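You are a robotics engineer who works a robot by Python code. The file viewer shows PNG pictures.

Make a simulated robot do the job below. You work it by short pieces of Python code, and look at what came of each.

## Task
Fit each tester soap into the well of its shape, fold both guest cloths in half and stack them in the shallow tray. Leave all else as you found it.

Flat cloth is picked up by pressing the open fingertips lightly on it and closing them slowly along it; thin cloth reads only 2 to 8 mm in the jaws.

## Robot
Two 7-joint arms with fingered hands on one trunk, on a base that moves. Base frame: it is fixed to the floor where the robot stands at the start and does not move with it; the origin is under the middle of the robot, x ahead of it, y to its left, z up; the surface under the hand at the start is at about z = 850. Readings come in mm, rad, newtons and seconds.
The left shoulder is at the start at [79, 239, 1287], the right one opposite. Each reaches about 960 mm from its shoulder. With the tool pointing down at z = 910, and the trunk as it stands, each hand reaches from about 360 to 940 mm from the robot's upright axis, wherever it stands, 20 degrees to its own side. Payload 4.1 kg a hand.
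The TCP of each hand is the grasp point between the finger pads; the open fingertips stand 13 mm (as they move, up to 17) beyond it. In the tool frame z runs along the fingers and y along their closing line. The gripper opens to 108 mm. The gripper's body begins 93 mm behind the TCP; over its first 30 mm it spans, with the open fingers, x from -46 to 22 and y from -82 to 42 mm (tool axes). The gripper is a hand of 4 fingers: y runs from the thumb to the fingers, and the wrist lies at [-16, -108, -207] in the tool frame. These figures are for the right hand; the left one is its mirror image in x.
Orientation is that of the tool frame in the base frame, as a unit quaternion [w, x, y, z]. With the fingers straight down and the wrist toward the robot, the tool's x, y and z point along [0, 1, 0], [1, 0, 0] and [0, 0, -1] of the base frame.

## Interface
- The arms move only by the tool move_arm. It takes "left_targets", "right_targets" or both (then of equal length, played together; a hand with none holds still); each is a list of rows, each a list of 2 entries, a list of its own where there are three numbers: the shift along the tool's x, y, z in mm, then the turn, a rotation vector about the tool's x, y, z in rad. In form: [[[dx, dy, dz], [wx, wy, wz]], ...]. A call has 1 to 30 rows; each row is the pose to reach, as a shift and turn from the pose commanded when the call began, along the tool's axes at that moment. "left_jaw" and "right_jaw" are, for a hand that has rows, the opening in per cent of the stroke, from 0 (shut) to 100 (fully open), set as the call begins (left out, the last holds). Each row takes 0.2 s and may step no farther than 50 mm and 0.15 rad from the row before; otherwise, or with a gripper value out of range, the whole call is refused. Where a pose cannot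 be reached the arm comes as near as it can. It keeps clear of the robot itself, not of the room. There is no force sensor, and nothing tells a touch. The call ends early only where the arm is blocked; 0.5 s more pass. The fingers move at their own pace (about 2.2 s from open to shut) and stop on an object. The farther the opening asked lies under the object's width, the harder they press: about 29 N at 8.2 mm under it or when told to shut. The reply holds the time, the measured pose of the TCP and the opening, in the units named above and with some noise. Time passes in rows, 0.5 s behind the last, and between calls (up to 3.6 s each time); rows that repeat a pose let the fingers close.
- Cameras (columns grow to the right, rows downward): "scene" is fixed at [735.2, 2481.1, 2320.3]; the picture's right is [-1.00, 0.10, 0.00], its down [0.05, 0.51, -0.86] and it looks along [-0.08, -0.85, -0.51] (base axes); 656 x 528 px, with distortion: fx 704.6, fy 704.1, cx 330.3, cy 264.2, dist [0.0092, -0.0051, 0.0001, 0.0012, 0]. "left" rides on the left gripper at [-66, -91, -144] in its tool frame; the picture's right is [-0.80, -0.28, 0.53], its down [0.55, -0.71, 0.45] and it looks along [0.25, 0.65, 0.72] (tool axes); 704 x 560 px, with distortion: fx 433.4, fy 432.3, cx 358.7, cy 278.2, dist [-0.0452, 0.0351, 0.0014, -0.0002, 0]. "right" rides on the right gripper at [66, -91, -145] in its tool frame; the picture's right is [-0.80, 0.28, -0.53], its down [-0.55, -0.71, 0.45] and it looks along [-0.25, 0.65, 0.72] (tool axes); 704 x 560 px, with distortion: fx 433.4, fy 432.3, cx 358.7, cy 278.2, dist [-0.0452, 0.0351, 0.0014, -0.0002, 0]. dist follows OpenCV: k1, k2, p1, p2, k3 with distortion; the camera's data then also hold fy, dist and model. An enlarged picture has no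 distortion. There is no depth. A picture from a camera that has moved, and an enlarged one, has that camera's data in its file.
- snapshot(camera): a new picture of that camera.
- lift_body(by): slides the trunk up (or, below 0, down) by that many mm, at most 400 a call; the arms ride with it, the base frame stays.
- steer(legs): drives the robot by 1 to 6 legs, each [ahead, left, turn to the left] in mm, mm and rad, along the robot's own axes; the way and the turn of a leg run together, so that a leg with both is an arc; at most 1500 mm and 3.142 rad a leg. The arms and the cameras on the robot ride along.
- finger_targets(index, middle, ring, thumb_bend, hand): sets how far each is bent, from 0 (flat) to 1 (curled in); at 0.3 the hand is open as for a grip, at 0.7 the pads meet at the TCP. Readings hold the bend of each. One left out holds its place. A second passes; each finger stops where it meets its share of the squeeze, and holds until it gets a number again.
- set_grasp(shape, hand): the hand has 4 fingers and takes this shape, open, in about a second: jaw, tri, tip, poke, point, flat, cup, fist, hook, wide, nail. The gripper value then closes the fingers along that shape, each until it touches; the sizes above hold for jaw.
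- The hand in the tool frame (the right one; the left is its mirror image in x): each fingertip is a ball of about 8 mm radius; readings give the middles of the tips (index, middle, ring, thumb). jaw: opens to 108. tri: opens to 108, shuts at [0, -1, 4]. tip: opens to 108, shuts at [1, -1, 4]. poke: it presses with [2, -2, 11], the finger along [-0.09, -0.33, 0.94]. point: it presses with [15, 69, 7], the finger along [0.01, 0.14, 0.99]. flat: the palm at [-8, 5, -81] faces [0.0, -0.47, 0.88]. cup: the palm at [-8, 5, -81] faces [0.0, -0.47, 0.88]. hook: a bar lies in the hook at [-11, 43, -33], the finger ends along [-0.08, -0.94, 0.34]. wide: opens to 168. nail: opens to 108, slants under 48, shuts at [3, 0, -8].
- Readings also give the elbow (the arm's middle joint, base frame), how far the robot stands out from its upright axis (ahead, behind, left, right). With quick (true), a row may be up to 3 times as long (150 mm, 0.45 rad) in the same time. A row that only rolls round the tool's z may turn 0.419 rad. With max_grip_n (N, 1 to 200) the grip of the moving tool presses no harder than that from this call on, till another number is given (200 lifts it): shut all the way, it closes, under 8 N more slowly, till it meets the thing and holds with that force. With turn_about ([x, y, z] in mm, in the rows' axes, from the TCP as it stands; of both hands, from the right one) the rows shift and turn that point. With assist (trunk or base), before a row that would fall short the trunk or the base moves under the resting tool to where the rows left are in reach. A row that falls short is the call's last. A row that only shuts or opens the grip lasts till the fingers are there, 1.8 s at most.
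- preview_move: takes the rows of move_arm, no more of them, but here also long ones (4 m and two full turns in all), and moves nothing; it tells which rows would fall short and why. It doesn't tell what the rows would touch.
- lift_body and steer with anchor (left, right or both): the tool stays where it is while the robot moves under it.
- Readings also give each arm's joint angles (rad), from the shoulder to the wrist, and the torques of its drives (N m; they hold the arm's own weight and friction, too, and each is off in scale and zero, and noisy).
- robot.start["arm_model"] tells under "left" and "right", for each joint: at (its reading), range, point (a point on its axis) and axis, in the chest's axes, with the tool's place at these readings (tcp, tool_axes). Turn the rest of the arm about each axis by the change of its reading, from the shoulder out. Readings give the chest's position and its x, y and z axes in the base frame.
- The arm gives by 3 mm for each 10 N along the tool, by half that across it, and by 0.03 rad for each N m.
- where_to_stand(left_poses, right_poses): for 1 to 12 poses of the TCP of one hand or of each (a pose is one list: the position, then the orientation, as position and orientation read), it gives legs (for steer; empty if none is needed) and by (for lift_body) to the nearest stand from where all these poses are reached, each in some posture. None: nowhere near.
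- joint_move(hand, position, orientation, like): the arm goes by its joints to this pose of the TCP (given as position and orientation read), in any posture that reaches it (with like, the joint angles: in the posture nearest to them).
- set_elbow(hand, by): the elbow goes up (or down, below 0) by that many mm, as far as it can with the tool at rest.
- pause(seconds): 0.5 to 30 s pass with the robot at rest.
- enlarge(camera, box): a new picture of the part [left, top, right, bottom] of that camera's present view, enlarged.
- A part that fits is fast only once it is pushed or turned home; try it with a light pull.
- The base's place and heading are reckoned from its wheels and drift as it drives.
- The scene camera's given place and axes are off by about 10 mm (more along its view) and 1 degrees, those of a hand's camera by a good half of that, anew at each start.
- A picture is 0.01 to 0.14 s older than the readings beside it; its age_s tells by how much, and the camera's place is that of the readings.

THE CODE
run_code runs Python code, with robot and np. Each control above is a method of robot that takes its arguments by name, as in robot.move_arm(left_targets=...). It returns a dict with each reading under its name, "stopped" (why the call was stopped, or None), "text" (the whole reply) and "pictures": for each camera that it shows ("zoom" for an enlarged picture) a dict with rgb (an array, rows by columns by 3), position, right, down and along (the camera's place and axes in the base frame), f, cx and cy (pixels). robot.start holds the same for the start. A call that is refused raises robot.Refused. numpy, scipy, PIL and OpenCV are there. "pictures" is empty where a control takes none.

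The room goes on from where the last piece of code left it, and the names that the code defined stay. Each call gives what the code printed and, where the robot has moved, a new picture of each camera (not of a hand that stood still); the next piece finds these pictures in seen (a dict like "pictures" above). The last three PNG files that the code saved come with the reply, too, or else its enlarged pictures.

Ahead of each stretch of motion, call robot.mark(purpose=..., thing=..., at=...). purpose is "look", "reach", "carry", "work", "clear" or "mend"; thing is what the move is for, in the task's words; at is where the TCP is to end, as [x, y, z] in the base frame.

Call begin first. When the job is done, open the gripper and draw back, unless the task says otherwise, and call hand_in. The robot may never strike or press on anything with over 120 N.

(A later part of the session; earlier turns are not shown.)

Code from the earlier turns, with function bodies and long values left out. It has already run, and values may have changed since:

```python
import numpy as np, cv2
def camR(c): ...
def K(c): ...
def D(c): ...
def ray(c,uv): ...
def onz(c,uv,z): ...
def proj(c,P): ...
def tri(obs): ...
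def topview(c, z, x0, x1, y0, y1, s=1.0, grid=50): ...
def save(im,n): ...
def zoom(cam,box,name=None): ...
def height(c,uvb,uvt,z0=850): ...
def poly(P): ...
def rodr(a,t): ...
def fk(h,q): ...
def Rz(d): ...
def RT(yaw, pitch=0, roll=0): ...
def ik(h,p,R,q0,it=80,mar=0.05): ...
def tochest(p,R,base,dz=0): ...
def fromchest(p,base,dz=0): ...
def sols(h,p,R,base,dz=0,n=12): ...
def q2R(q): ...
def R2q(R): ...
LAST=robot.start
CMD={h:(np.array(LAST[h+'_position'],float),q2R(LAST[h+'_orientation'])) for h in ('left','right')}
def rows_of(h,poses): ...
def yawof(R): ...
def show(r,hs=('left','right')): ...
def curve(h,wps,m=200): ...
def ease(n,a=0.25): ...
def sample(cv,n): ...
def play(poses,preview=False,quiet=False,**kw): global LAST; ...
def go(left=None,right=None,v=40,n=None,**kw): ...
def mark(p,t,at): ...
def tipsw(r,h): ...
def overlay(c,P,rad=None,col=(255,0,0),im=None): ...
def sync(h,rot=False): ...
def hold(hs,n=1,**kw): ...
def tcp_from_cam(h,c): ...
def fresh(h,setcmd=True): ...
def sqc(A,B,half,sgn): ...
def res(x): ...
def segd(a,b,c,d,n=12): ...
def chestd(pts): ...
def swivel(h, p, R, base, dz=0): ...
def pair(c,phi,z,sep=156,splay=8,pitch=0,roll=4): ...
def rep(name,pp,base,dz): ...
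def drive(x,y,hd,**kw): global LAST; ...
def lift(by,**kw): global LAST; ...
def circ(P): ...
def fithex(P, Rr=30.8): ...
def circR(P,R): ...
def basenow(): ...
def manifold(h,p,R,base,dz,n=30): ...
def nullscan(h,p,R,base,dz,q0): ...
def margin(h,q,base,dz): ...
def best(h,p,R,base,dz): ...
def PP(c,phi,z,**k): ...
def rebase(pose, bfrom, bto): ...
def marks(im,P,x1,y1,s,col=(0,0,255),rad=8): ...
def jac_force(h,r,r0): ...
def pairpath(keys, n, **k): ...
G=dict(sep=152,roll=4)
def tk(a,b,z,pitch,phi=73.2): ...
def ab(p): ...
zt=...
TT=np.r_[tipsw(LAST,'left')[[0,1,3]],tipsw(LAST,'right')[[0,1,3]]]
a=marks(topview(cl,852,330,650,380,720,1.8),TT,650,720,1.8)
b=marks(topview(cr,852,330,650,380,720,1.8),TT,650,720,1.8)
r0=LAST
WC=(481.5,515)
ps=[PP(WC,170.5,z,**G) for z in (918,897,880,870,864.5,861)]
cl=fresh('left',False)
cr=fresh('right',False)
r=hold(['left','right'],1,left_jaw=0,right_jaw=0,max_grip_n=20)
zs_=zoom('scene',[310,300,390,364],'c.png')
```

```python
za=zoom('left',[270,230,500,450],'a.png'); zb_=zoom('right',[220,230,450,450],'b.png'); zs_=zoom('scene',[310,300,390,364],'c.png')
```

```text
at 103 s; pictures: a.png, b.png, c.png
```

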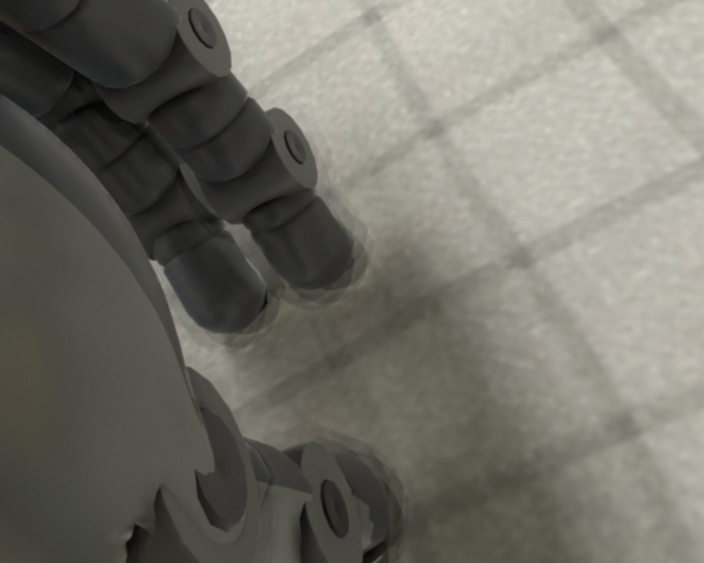

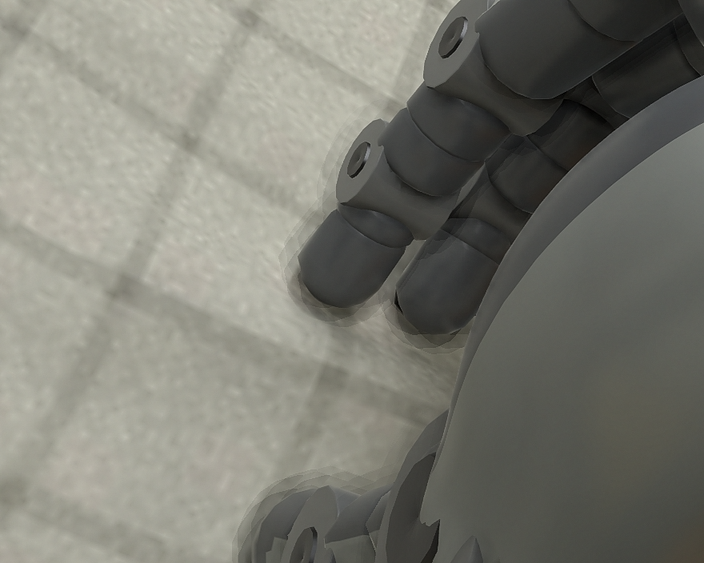

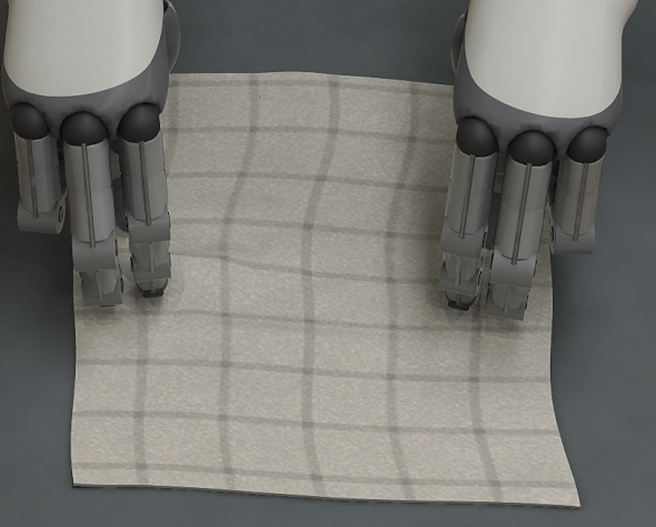

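```python
r=robot.pause(seconds=1.0); LAST=r; show(r)
za=zoom('left',[270,230,500,450],'a.png'); zb_=zoom('right',[220,230,450,450],'b.png'); zs_=zoom('scene',[310,300,390,364],'c.png')
```

```text
t 103.7 stopped None base [51.9, 145.6, 0.741] chest [56.1, 147.8, 1420.3]
left [408.2, 530.8, 864.2] yaw 79.8 err [1.66 3.26 3.2 ] rerr [ 0.16 -0.07 -0.68] w 7.2 elbow [35.2, 517.6, 1073.7]
   q [0.389, 0.232, -1.152, 1.585, -0.216, -1.656, 1.881] tips [[-9.3, -0.2, 3.1], [9.0, 4.9, 4.5], [26.9, -8.2, -59.7], [1.7, -26.9, 3.1]] tq [8.31, -3.55, 0.99, 6.5, 0.93, 0.58, -0.05]
right [556.4, 501.2, 862.0] yaw 80.2 err [-0.06 -1.26  1.  ] rerr [-0.31 -0.09 -0.28] w 18.7 elbow [491.1, 55.6, 1106.4]
   q [0.443, 0.428, -0.855, 1.534, 0.517, -0.848, 0.262] tips [[6.3, -2.3, 1.9], [-9.9, 13.4, 1.7], [-27.3, -6.8, -62.2], [-0.1, -16.0, 1.2]] tq [15.71, 3.23, 7.04, 8.13, -0.88, 0.55, 0.18]
at 105 s; pictures: scene, right, left, a.png, b.png, c.png
```

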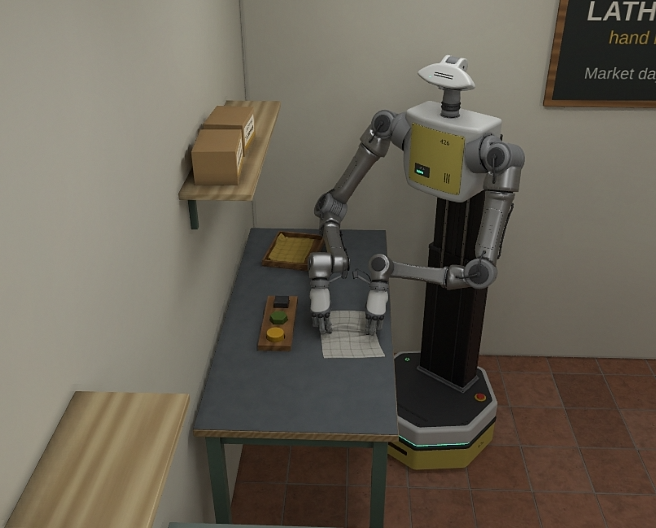

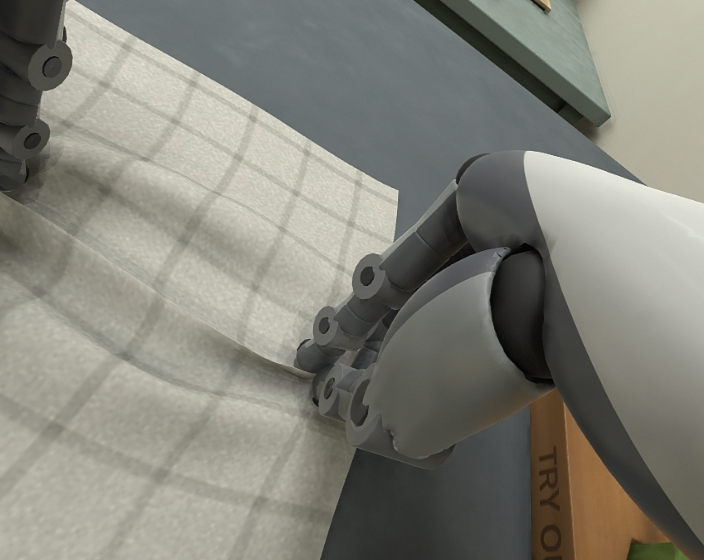

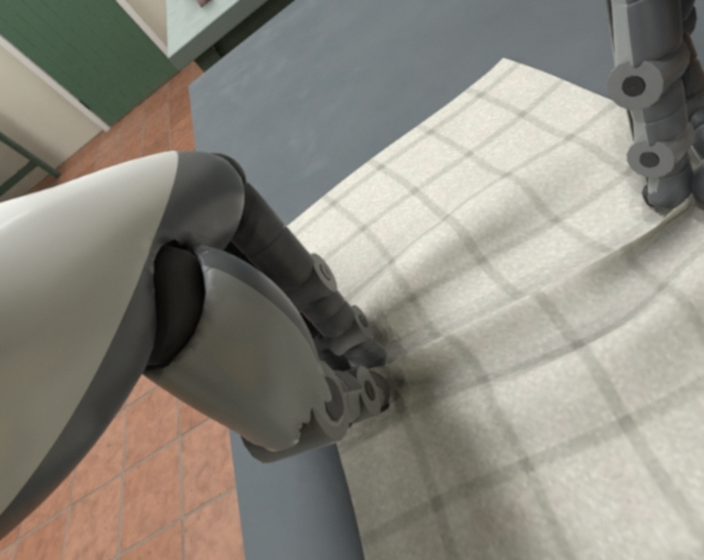

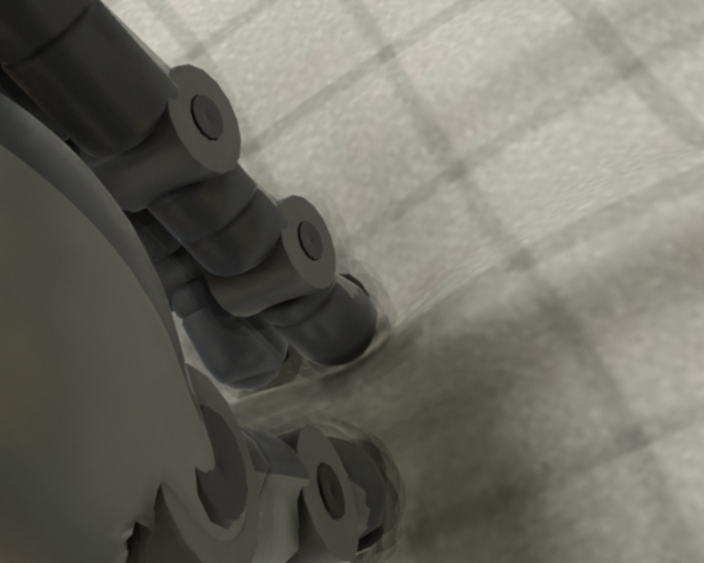

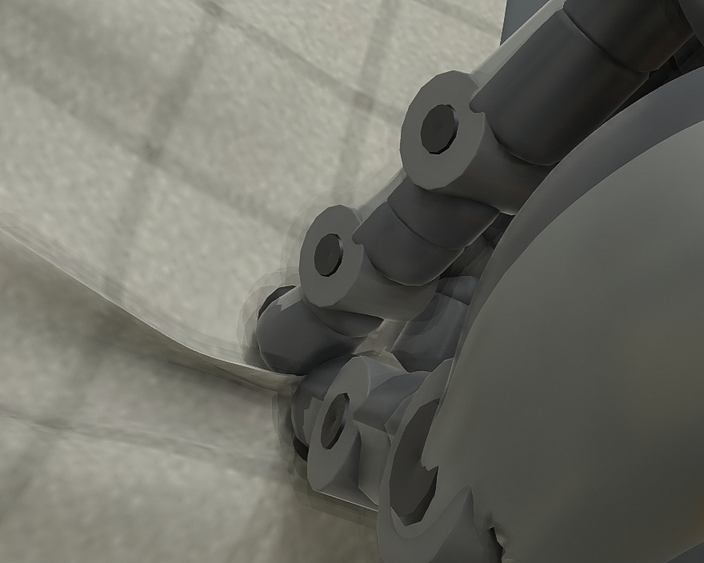

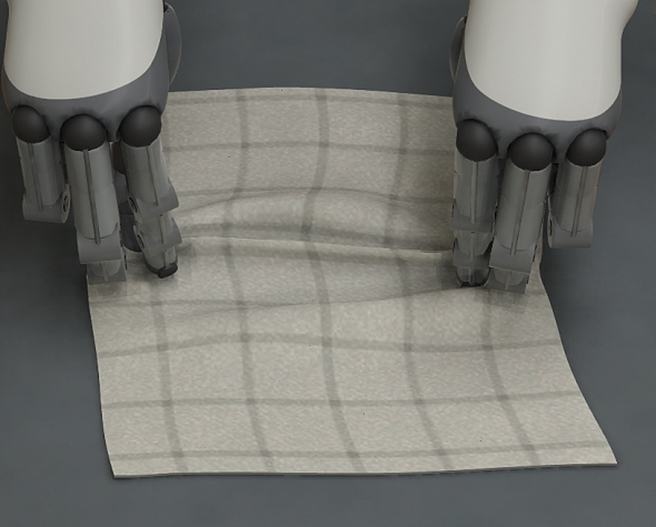

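```python
ps=[PP(WC,170.5,z,**G) for z in (866,875,886,897)]
r=play({h:[p[h] for p in ps] for h in ('left','right')})
za=zoom('left',[270,230,500,450],'a.png'); zb_=zoom('right',[220,230,450,450],'b.png'); zs_=zoom('scene',[310,295,390,359],'c.png')
```

```text
t 107.0 stopped None base [51.9, 145.6, 0.741] chest [59.3, 148.8, 1420.4]
left [408.5, 527.6, 895.7] yaw 79.8 err [ 1.96  0.06 -1.3 ] rerr [-0.19 -0.04 -0.69] w 0.0 elbow [32.8, 521.8, 1076.7]
   q [0.401, 0.236, -1.133, 1.681, -0.204, -1.744, 1.848] tips [[-9.4, -1.9, 2.5], [9.4, -2.7, 2.2], [26.7, -3.8, -71.7], [-0.6, -13.7, 2.3]] tq [13.25, -1.62, 4.43, 7.31, -1.48, -0.39, -0.05]
right [556.4, 500.8, 896.8] yaw 80.2 err [-0.06 -1.66 -0.2 ] rerr [-0.19  0.01 -0.28] w 0.4 elbow [504.0, 50.9, 1117.3]
   q [0.454, 0.461, -0.834, 1.639, 0.525, -0.929, 0.295] tips [[12.0, 0.0, 3.8], [-9.7, 3.0, 0.3], [-28.9, -5.1, -71.1], [1.3, -8.4, 0.9]] tq [16.51, 4.61, 8.14, 7.03, -1.02, 0.52, 0.03]
at 107 s; pictures: scene, right, left, a.png, b.png, c.png
```

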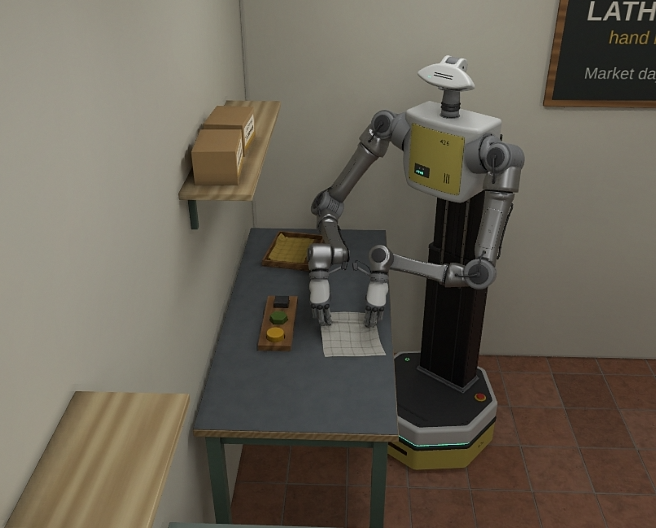

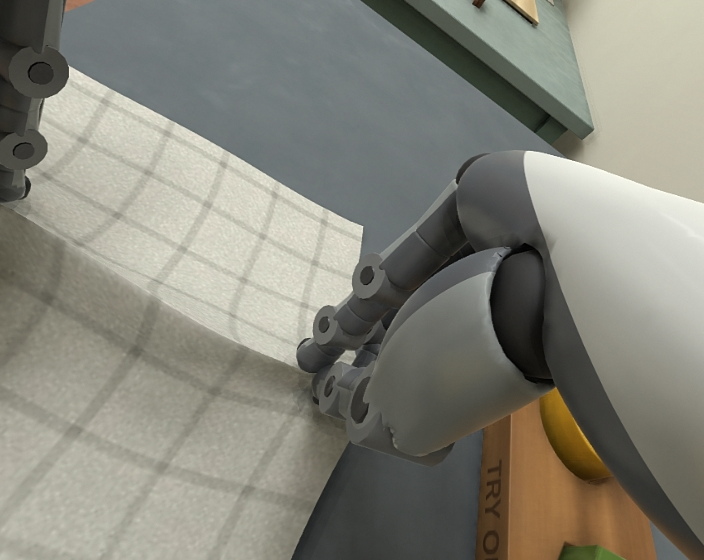

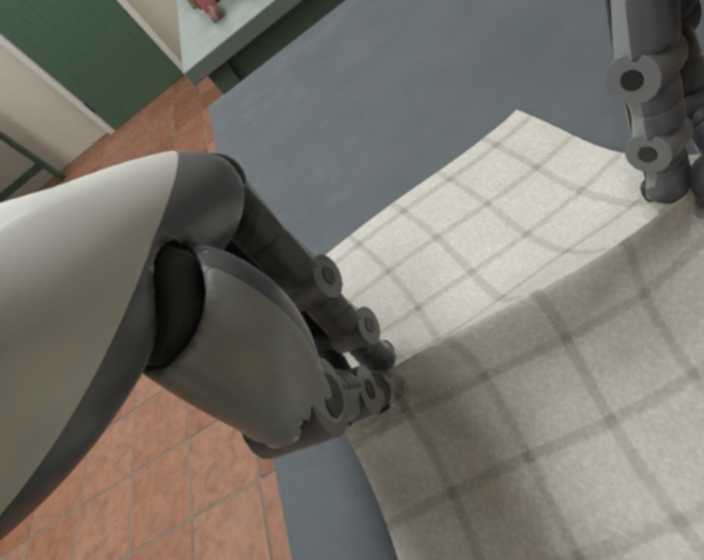

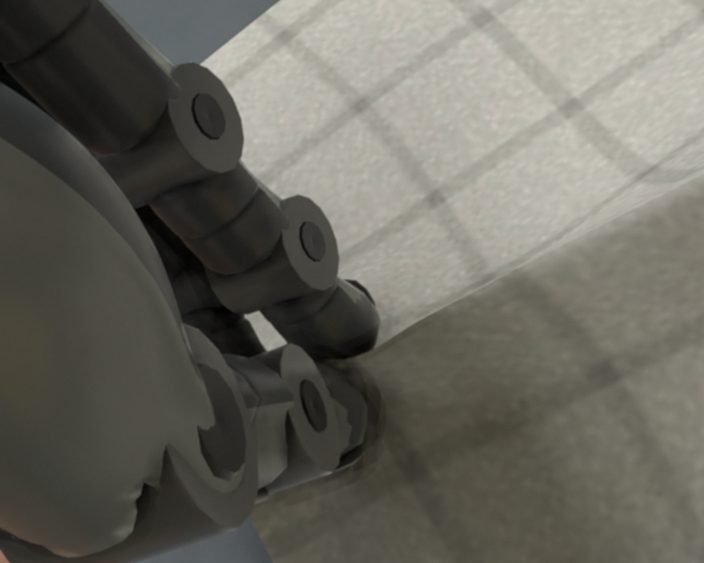

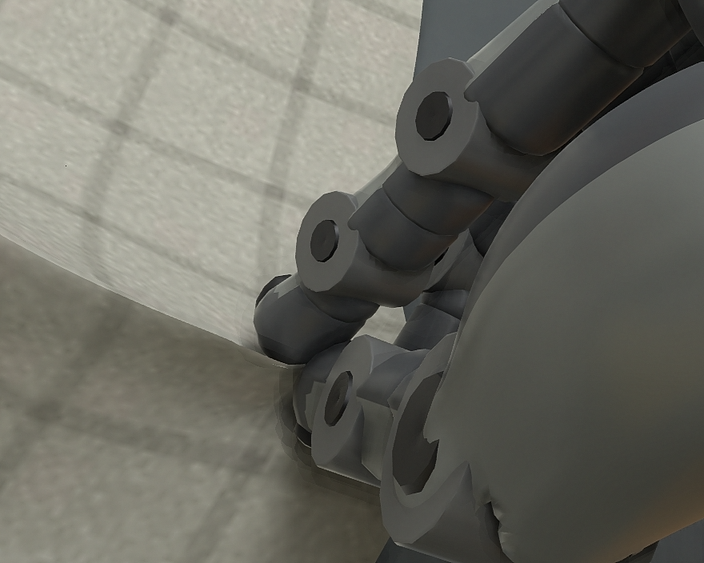

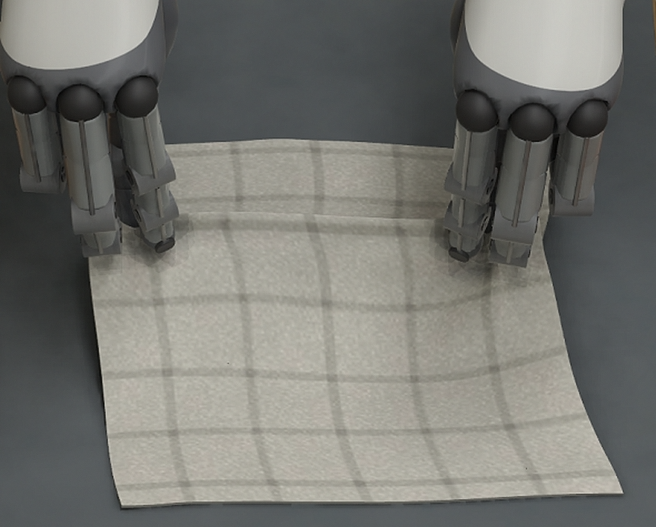

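```python
TCn=np.array([636.7,-62.7]); th=np.radians(-17.4); tx=np.array([np.cos(th),np.sin(th)]); ty=np.array([-np.sin(th),np.cos(th)])
B=basenow(); BT=(B[0],B[1],-20)
k=tk(-104,6,1045,3,72.6); c1=rebase((np.array(k[:3]),np.eye(3)),BT,B)[0]; ph=72.6+B[2]-BT[2]; print(c1,ph)
pl=pairpath([(*WC,897,170.5,1),(*WC,970,169,4),(WC[0]-10,WC[1]-3,1028,156,6),(*c1,ph,3)],16,**G)
r=play(pl,preview=True)
if 'every row is in reach' in r['text']:
    r=play(pl)
    zs0=zoom('scene',[305,260,405,350],'a.png'); H0=dict(left=robot.snapshot(camera='left')['pictures']['left'],right=robot.snapshot(camera='right')['pictures']['right'])
```

```text
[ 429.3   498.42 1045.  ] 135.056172619194
every row is in reach
left fingertips at the last pose, as now bent (base frame): [[381.0, 546.0, 1042.0], [367.0, 559.0, 1042.0], [348.0, 572.0, 1113.0], [366.0, 544.0, 1042.0]]
right fingertips at the last pose, as now bent (base frame): [[474.0, 454.0, 1041.0], [491.0, 441.0, 1043.0], [499.0, 416.0, 1113.0], [476.0, 441.0, 1043.0]]
t 110.9 stopped None base [51.9, 145.6, 0.741] chest [56.5, 150.4, 1420.0]
left [376.0, 553.9, 1045.2] yaw 44.6 err [0.49 1.79 0.2 ] rerr [-0.04 -0.2  -0.43] w 0.0 elbow [-21.5, 635.3, 1138.7]
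   q [0.503, 0.583, -1.068, 2.244, 0.051, -1.655, 1.363] tips [[-9.4, -1.9, 2.5], [9.3, -3.9, 2.8], [26.7, -3.8, -71.7], [-0.2, -13.8, 2.9]] tq [13.52, 5.01, 6.46, 6.92, -1.61, 0.1, -0.03]
right [480.2, 444.2, 1042.9] yaw 45.0 err [-2.9  -0.53 -2.1 ] rerr [ 0.   -0.15 -0.03] w 0.3 elbow [429.0, 48.0, 1072.1]
   q [0.302, 0.309, -0.806, 2.182, -0.073, -1.646, 0.92] tips [[12.0, 0.0, 3.8], [-9.5, 1.8, 2.0], [-28.9, -5.1, -71.1], [1.3, -8.4, 0.9]] tq [11.47, 0.41, 5.73, 7.61, -1.23, 0.14, 0.07]
at 111 s; pictures: scene, right, left, a.png
```

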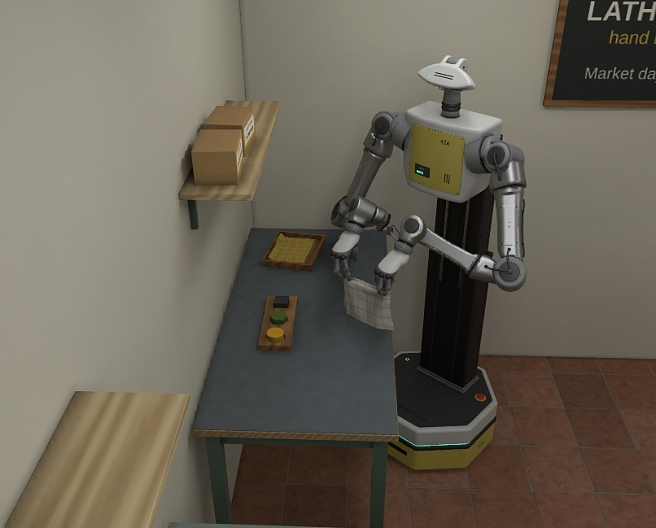

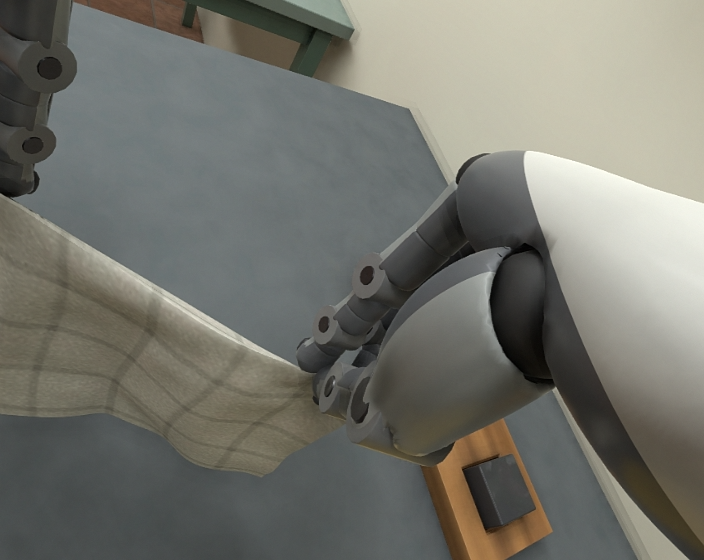

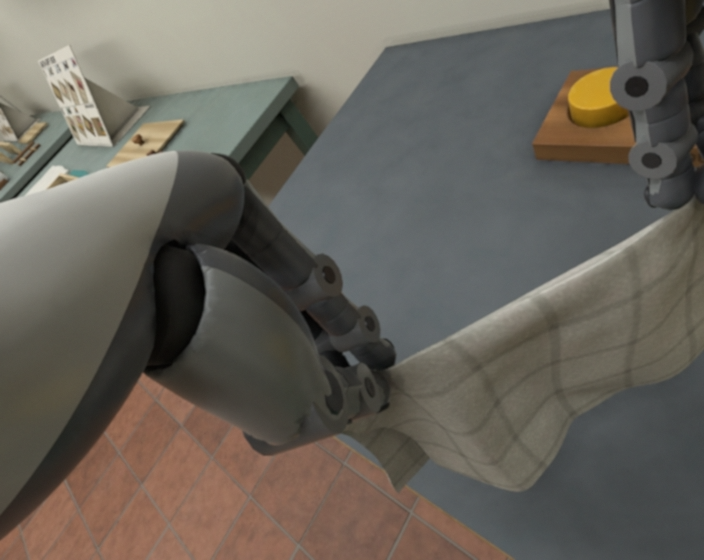

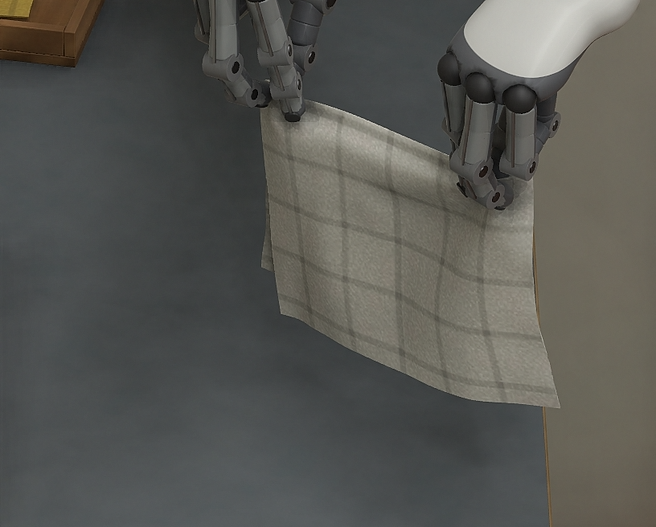

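```python
zt=zoom('scene',[258,222,333,282],'a.png')
print('low corners',onz(zs0,[(560,408),(281,314),(262,266)],900))
mark('carry','white guest cloth',tk(58,6,892,0)[:3])
r=drive(*BT)
za=zoom('scene',[295,195,345,260],'b.png')
```

```text
low corners [[330.55 575.37 900.  ]
 [480.42 465.52 900.  ]
 [485.99 413.78 900.  ]]
leg [0. 0.] -1.0900658503988658
t 118.7 stopped None base [55.4, 148.3, -0.353] chest [58.9, 145.3, 1420.2]
left [565.4, 49.4, 1044.2] yaw -17.9 err [0. 0. 0.] rerr [-0.14 -0.07 -0.27] w 0.0 elbow [454.2, 434.5, 1139.8]
   q [0.501, 0.583, -1.068, 2.244, 0.049, -1.656, 1.363] tips [[-9.4, -1.9, 2.5], [10.5, -2.1, 3.2], [26.7, -3.8, -71.7], [-0.3, -13.0, 3.0]] tq [13.81, 4.58, 6.89, 6.59, -1.56, 0.04, -0.1]
right [517.1, -93.6, 1042.9] yaw -17.4 err [0. 0. 0.] rerr [-0.09  0.02  0.18] w 0.3 elbow [138.9, -232.5, 1069.6]
   q [0.302, 0.309, -0.806, 2.18, -0.073, -1.648, 0.92] tips [[12.0, 0.0, 3.8], [-9.5, 1.8, 2.0], [-28.9, -5.1, -71.1], [1.3, -8.4, 0.9]] tq [11.19, 1.1, 5.62, 7.88, -1.38, 0.18, 0.13]
at 119 s; pictures: scene, right, left, a.png, b.png
```

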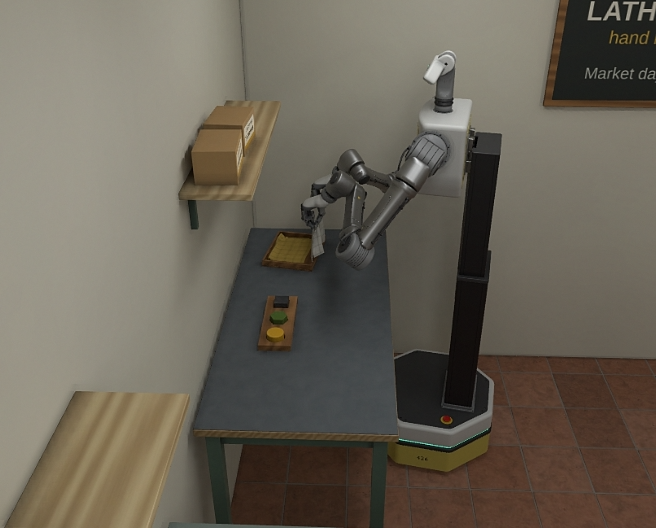

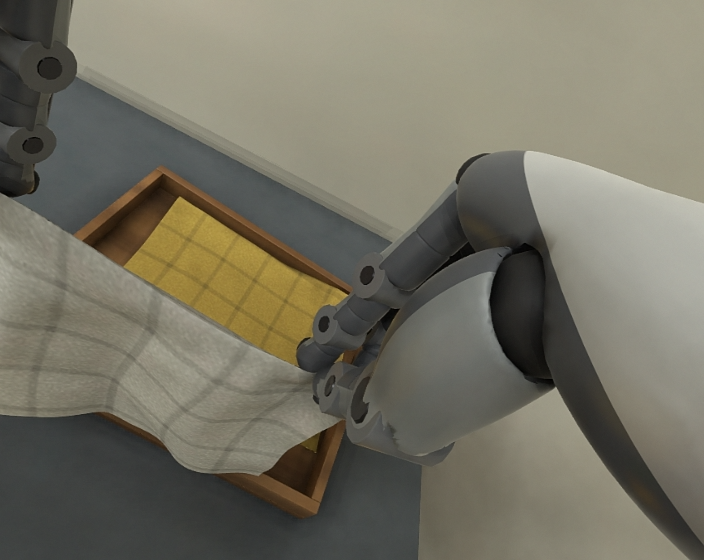

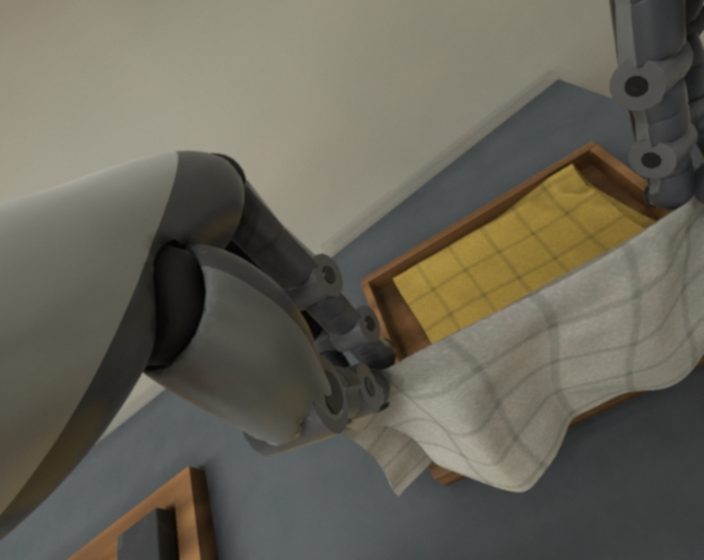

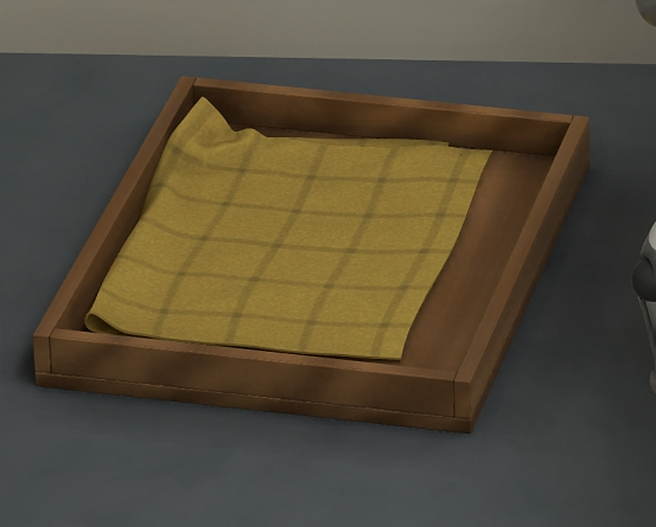

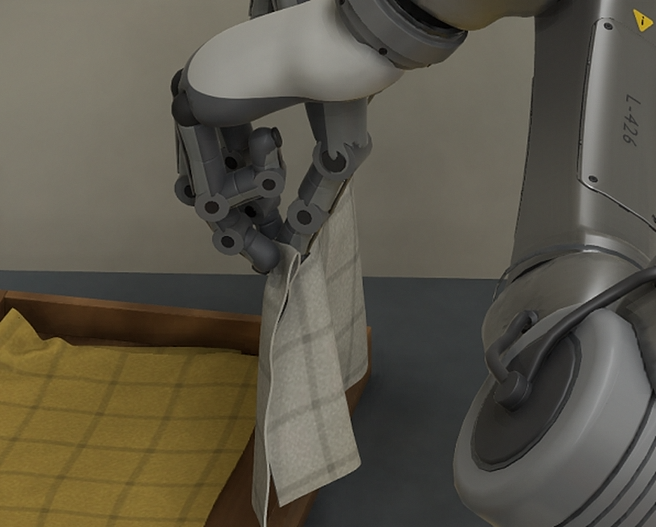

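```python
cl=fresh('left'); cr=fresh('right')
TS=onz(zt,[(33,335),(182,76),(590,116),(471,382)],877.5); poly(TS); print(ab(TS))
print('L',ab(onz(cl,[(594,141),(361,278)],877.5)))
print('yellow',ab(onz(zt,[(85,320),(493,151),(448,142),(402,360)],861)), ab(onz(zt,[(204,97)],875)))
z2_=zoom('scene',[298,215,340,270],'a.png')
print('nearL',tri([(za,(281,506)),(cl,(431,459))]))
print('flute',tri([(za,(361,465)),(cl,(522,491))]))
print('pair',ab(CMD['left'][0]),ab(CMD['right'][0]))
zc=zoom('left',[320,360,560,540],'b.png')
```

```text
left now [ 564.12   49.19 1045.25] yaw -17.9 vs cmd [-1.28 -0.21  1.05]
right now [ 517.02  -92.49 1044.24] yaw -17.4 vs cmd [-0.08  1.11  1.34]
[[ 773.36   29.    877.5 ]
 [ 696.59 -215.99  877.5 ]
 [ 499.62 -155.36  877.5 ]
 [ 576.23   90.2   877.5 ]] 
 c [636.45 -63.04 877.5 ] len [256.73 206.08 257.24 206.41] ang [-107.4   162.89   72.67  -17.25]
[[ 102.98  128.37]
 [ 102.98 -128.37]
 [-103.1  -129.42]
 [-103.42  127.82]]
L [[  96.05 -139.46]
 [ 104.71  113.45]]
yellow [[  91.98   83.55]
 [ -57.76 -114.32]
 [ -34.11 -118.68]
 [ -61.35   88.56]] [[  87.9  -113.99]]
nearL (array([569.2 ,  70.28, 905.25]), [4.73698655303481, 4.736986553034857])
flute (array([522.86,  39.37, 906.04]), [0.1916429727078565, 0.19164297270788033])
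pair [-102.72   85.07] [-105.29  -64.22]
at 122 s; pictures: a.png, b.png
```

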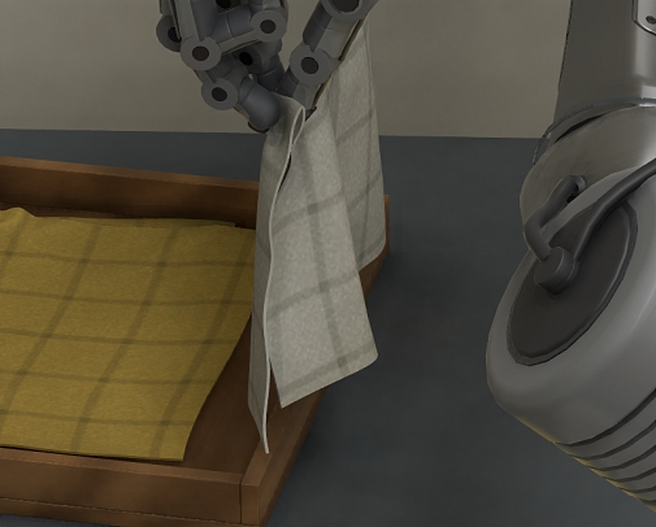

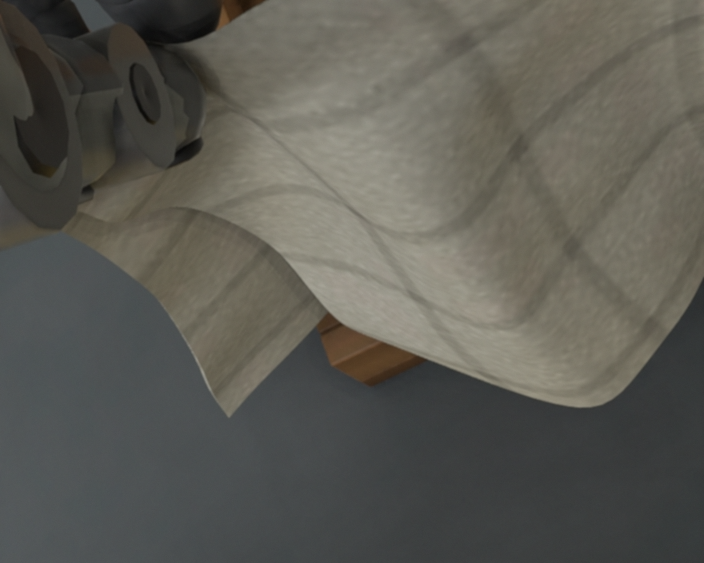

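```python
print('R',ab(onz(cr,[(161,165),(318,503)],877.5)))
zz=zoom('scene',[295,185,335,230]); save(overlay(zz,np.r_[tipsw(LAST,'left'),tipsw(LAST,'right')],8),'a.png')
sh=-2*tx-12*ty
z2s=dict(z2_); z2s['position']=z2_['position']+np.r_[sh,0]
for nm,o in (('farL',[(z2s,(267,453)),(cl,(398,497))]),('flute',[(z2s,(378,357)),(cl,(522,491))]),('nearL',[(z2s,(282,408)),(cl,(431,459))])):
    p,e=tri(o); print(nm,ab(p),p[2],e)
# earlier front view, in the pair's own axes
pL,_=tcp_from_cam('left',H0['left']); pR,_=tcp_from_cam('right',H0['right']); u=(pL-pR)[:2]; u/=np.linalg.norm(u); f=np.array([u[1],-u[0]]); m=(pL+pR)/2
def own(p): return np.array([(p[:2]-m[:2])@f,(p[:2]-m[:2])@u,p[2]-m[2]])
for nm,o in (('farL',[(zs0,(560,408)),(H0['left'],(398,490))]),('nearR',[(zs0,(262,266)),(H0['right'],(262,476))])):
    p,e=tri(o); print(nm,own(p),e)
for z in (895,902,910): print('farR',own(onz(zs0,[(281,314)],z)[0]))
zc=zoom('right',[150,340,380,520],'b.png')
```

```text
R [[  92.2   119.21]
 [-110.22 -127.61]]
farL [-112.9   136.82] 906.4677595213568 [1.1198696555054188, 1.1198696555055505]
flute [-142.47   62.34] 913.3465863996365 [1.8444886149627613, 1.8444886149627164]
nearL [-107.47  105.02] 911.064018951809 [5.851037087397391, 5.851037087397269]
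farL [  -7.05  126.34 -137.35] [1.9349870081425713, 1.9349870081424516]
nearR [ -11.56  -90.5  -137.55] [4.436686632635892, 4.436686632635744]
farR [   7.97  -65.12 -148.95]
farR [  15.84  -58.93 -141.95]
farR [  24.83  -51.86 -133.95]
at 122 s; pictures: a.png, b.png
```

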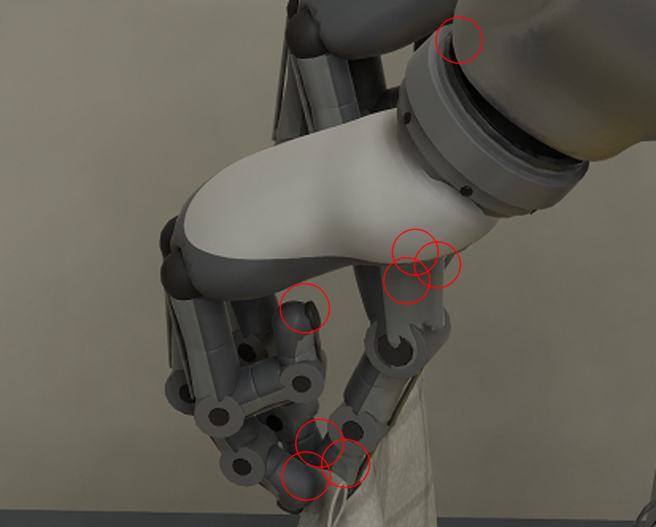

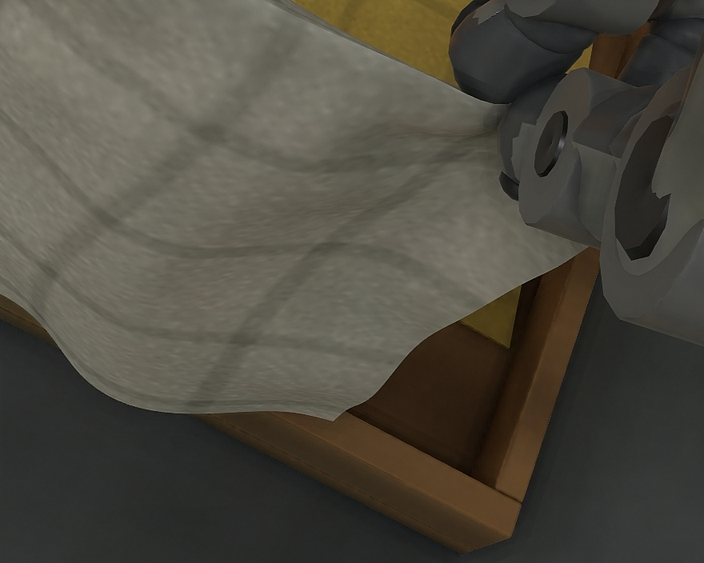

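```python
TCs=TCn.copy(); TCn=TCn-2.5*tx-11*ty
def abs_(p): d=np.array(p)[...,:2]-TCs; return np.stack([d@tx,d@ty],-1)
c0=(CMD['left'][0]+CMD['right'][0])/2; print(ab(c0))
PH=72.6
keys=[(*c0,72.2,3),tk(-104,-8,1020,4,PH),tk(-103,-12,1002,4,PH),tk(-82,-12,990,2,PH),tk(-52,-12,974,1,PH),tk(-22,-12,952,0,PH),tk(12,-12,927,0,PH)]
pl=pairpath(keys,14,**G)
r=play(pl,preview=True)
if 'every row is in reach' in r['text']:
    r=play(pl)
    zs_=zoom('scene',[262,205,342,275],'c.png')
```

```text
[-101.51   21.42]
every row is in reach
left fingertips at the last pose, as now bent (base frame): [[657.0, -24.0, 925.0], [663.0, -6.0, 923.0], [667.0, 16.0, 996.0], [649.0, -12.0, 924.0]]
right fingertips at the last pose, as now bent (base frame): [[620.0, -149.0, 924.0], [615.0, -171.0, 925.0], [602.0, -191.0, 996.0], [609.0, -157.0, 926.0]]
t 125.1 stopped None base [55.4, 148.3, -0.353] chest [59.9, 145.4, 1421.0]
left [662.1, -16.2, 926.9] yaw -17.7 err [ 0.49 -1.23 -0.1 ] rerr [-0.3  -0.25 -0.34] w 0.0 elbow [466.5, 372.9, 1138.6]
   q [0.599, 0.443, -1.094, 1.649, 0.115, -1.244, 1.339] tips [[-9.5, -0.8, 2.4], [10.5, -2.1, 3.2], [26.7, -3.8, -71.7], [0.4, -12.8, 1.4]] tq [17.16, 4.58, 7.71, 6.53, -1.63, 0.02, -0.09]
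right [615.6, -159.9, 926.7] yaw -17.3 err [-0.56  0.11 -0.3 ] rerr [0.21 0.17 0.07] w 0.3 elbow [175.3, -247.0, 1087.2]
   q [0.401, 0.319, -0.731, 1.651, 0.08, -1.216, 0.867] tips [[12.0, 0.0, 3.8], [-9.5, 1.8, 2.0], [-28.9, -5.1, -71.1], [1.3, -8.4, 0.9]] tq [14.43, 2.81, 5.98, 7.96, -1.54, 0.23, 0.09]
at 125 s; pictures: scene, right, left, c.png
```

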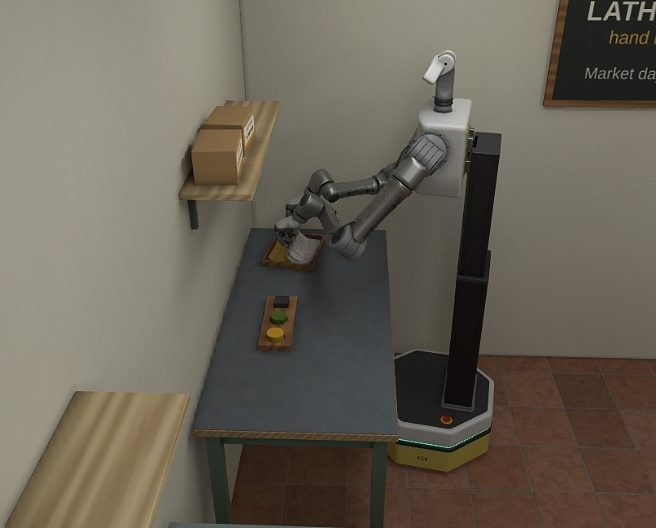

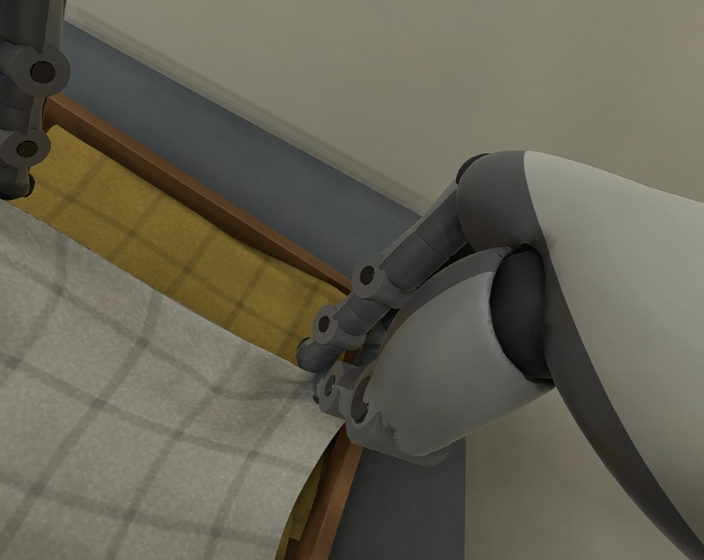

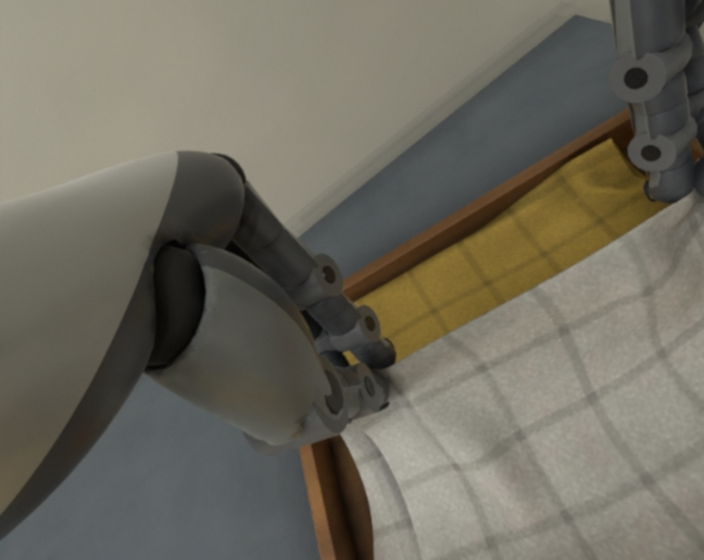

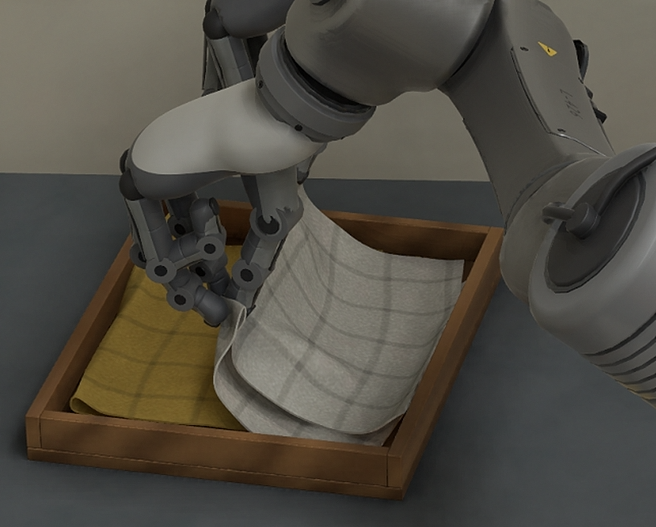

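```python
pl=pairpath([tk(12,-12,927,0,PH),tk(38,-12,906,-2,PH),tk(62,-12,891,-3,PH)],5,**G)
r=play(pl)
zs_=zoom('scene',[262,215,332,275],'c.png')
```

```text
t 126.8 stopped None base [55.4, 148.3, -0.353] chest [60.3, 145.0, 1420.9]
left [709.6, -30.8, 890.7] yaw -17.7 err [ 0.27 -0.88 -0.3 ] rerr [-0.19 -0.23 -0.28] w 0.0 elbow [479.0, 333.5, 1145.5]
   q [0.674, 0.368, -1.082, 1.375, 0.222, -1.096, 1.265] tips [[-9.5, -0.8, 2.4], [10.5, -2.1, 3.2], [26.7, -3.8, -71.7], [0.4, -12.8, 1.4]] tq [19.0, 4.81, 7.4, 5.74, -1.51, 0.11, -0.05]
right [665.1, -175.4, 891.3] yaw -17.1 err [ 1.23 -0.44  0.3 ] rerr [-0.2  -0.07  0.33] w 0.3 elbow [224.1, -232.3, 1105.8]
   q [0.517, 0.264, -0.726, 1.367, 0.159, -1.091, 0.826] tips [[12.0, 0.0, 3.8], [-9.5, 1.8, 2.0], [-28.9, -5.1, -71.1], [1.3, -8.4, 0.9]] tq [17.93, 2.78, 6.08, 7.35, -1.27, 0.14, 0.07]
at 127 s; pictures: scene, right, left, c.png
```

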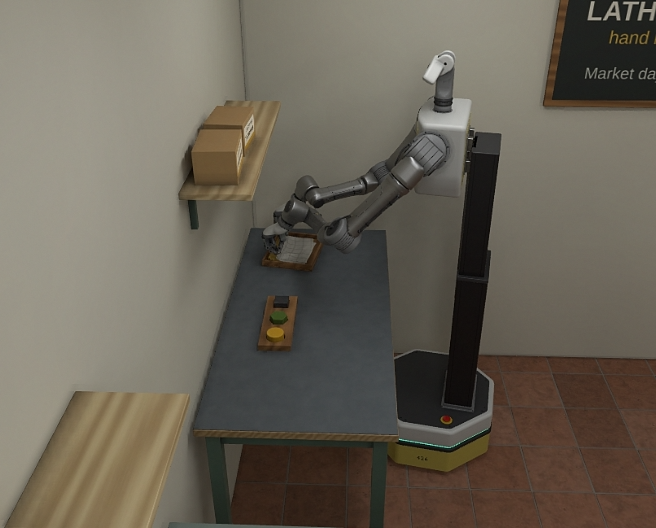

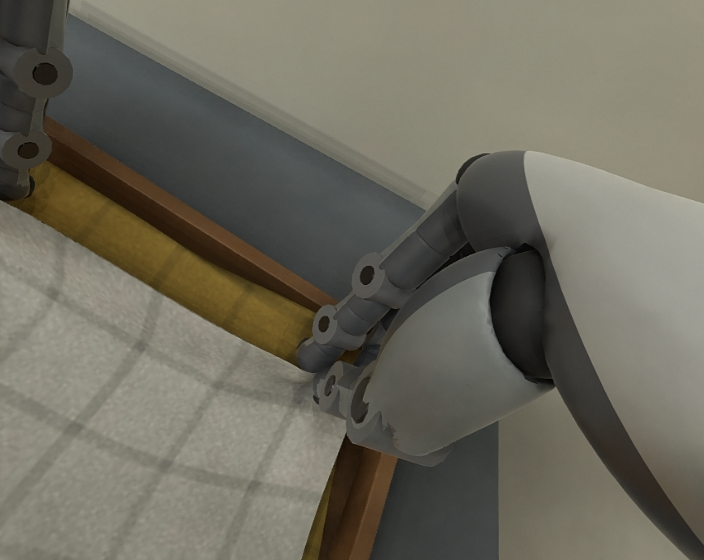

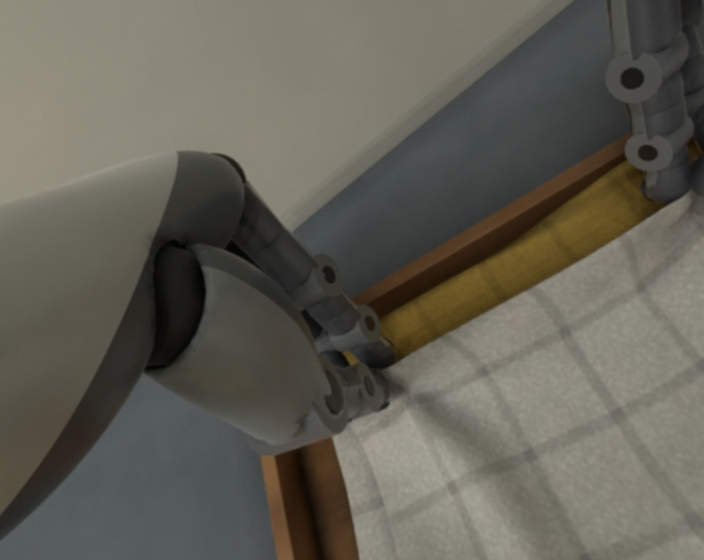

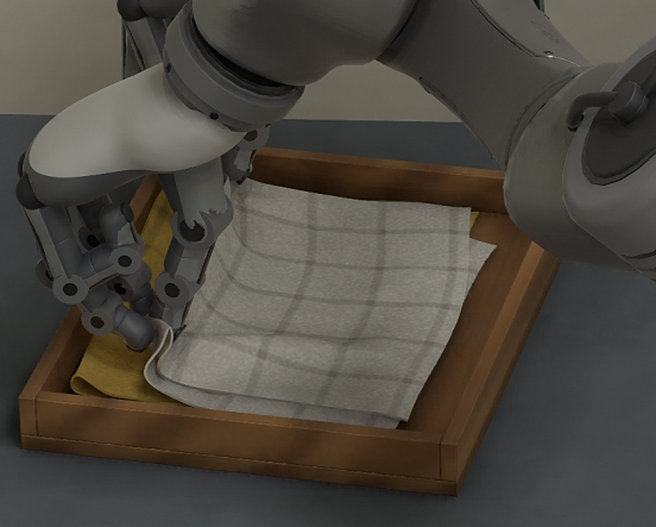

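```python
print('topR,botR,topL,botL',abs_(onz(zs_,[(471,207),(497,245),(408,420),(395,432)],863)))
za=zoom('scene',[266,240,300,272],'a.png')
```

```text
topR,botR,topL,botL [[ -53.05 -115.14]
 [ -73.88  -80.74]
 [ -70.4    88.27]
 [ -67.08   99.92]]
at 127 s; pictures: a.png
```

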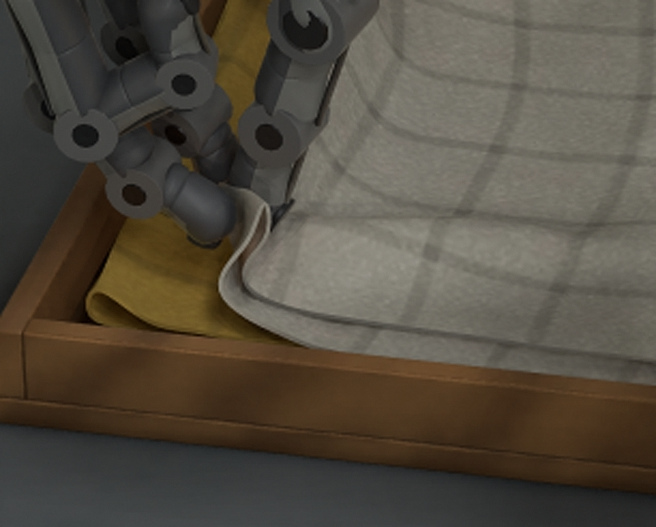

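```python
pl=pairpath([tk(62,-12,891,-3,PH),tk(67,-12,893,-3,PH-3.8)],2,**G)
print(ab(pl['left'][-1][0]),ab(pl['right'][-1][0]))
r=play(pl,quiet=True)
mark('clear','white guest cloth',tk(60,-12,950,0)[:3])
r=hold(['left','right'],1,left_jaw=22,right_jaw=22)
pl=pairpath([tk(67,-12,893,-3,PH-3.8),tk(68,-12,912,-2,PH-3),tk(60,-12,950,0,PH)],4,**G)
r=play(pl)
zs_=zoom('scene',[262,222,332,278],'c.png')
```

```text
[72.04 63.83] [ 61.96 -87.83]
t 128.9 stopped None base [55.4, 148.3, -0.353] chest [59.9, 144.2, 1419.0]
left [718.5, -33.2, 891.3] yaw -21.2 err [-0.35 -0.12 -1.7 ] rerr [ 0.05 -0.05 -0.03] w 25.3 elbow [487.0, 333.6, 1153.9]
   q [0.698, 0.379, -1.087, 1.354, 0.272, -1.047, 1.197] tips [[-8.6, 19.4, 3.7], [10.1, 20.3, 4.2], [27.3, -7.9, -59.9], [1.2, -20.6, 3.3]] tq [20.52, 2.78, 7.22, 6.31, -1.29, 0.48, -0.01]
right [662.2, -175.8, 892.6] yaw -20.9 err [-1.69 -1.01 -0.4 ] rerr [0.1  0.19 0.35] w 24.0 elbow [223.0, -227.9, 1105.3]
   q [0.511, 0.243, -0.712, 1.361, 0.119, -1.124, 0.88] tips [[9.8, 17.8, 4.6], [-10.2, 19.1, 4.1], [-26.7, -8.3, -59.4], [-0.5, -19.8, 2.9]] tq [17.64, 0.79, 5.61, 8.54, -1.2, 0.44, 0.14]
t 130.3 stopped None base [55.4, 148.3, -0.353] chest [60.1, 144.0, 1418.5]
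left [707.7, -29.9, 948.7] yaw -17.5 err [ 0.28 -0.58 -1.3 ] rerr [-0.34  0.01 -0.1 ] w 24.8 elbow [494.7, 352.5, 1159.6]
   q [0.691, 0.431, -1.056, 1.559, 0.211, -1.218, 1.286] tips [[-9.7, 18.8, 3.5], [10.1, 20.3, 4.2], [27.3, -7.9, -59.9], [1.2, -20.6, 3.3]] tq [20.23, 2.94, 7.66, 6.56, -1.33, 0.33, -0.05]
right [663.4, -174.9, 949.9] yaw -17.2 err [ 1.44 -0.54 -0.1 ] rerr [ 0.09 -0.07  0.22] w 24.0 elbow [221.4, -249.7, 1110.8]
   q [0.522, 0.304, -0.707, 1.538, 0.155, -1.203, 0.84] tips [[9.8, 17.8, 4.6], [-9.6, 19.4, 4.6], [-26.7, -8.3, -59.4], [-0.5, -19.8, 2.9]] tq [17.87, 1.65, 6.18, 8.6, -1.13, 0.43, 0.19]
at 130 s; pictures: scene, right, left, c.png
```

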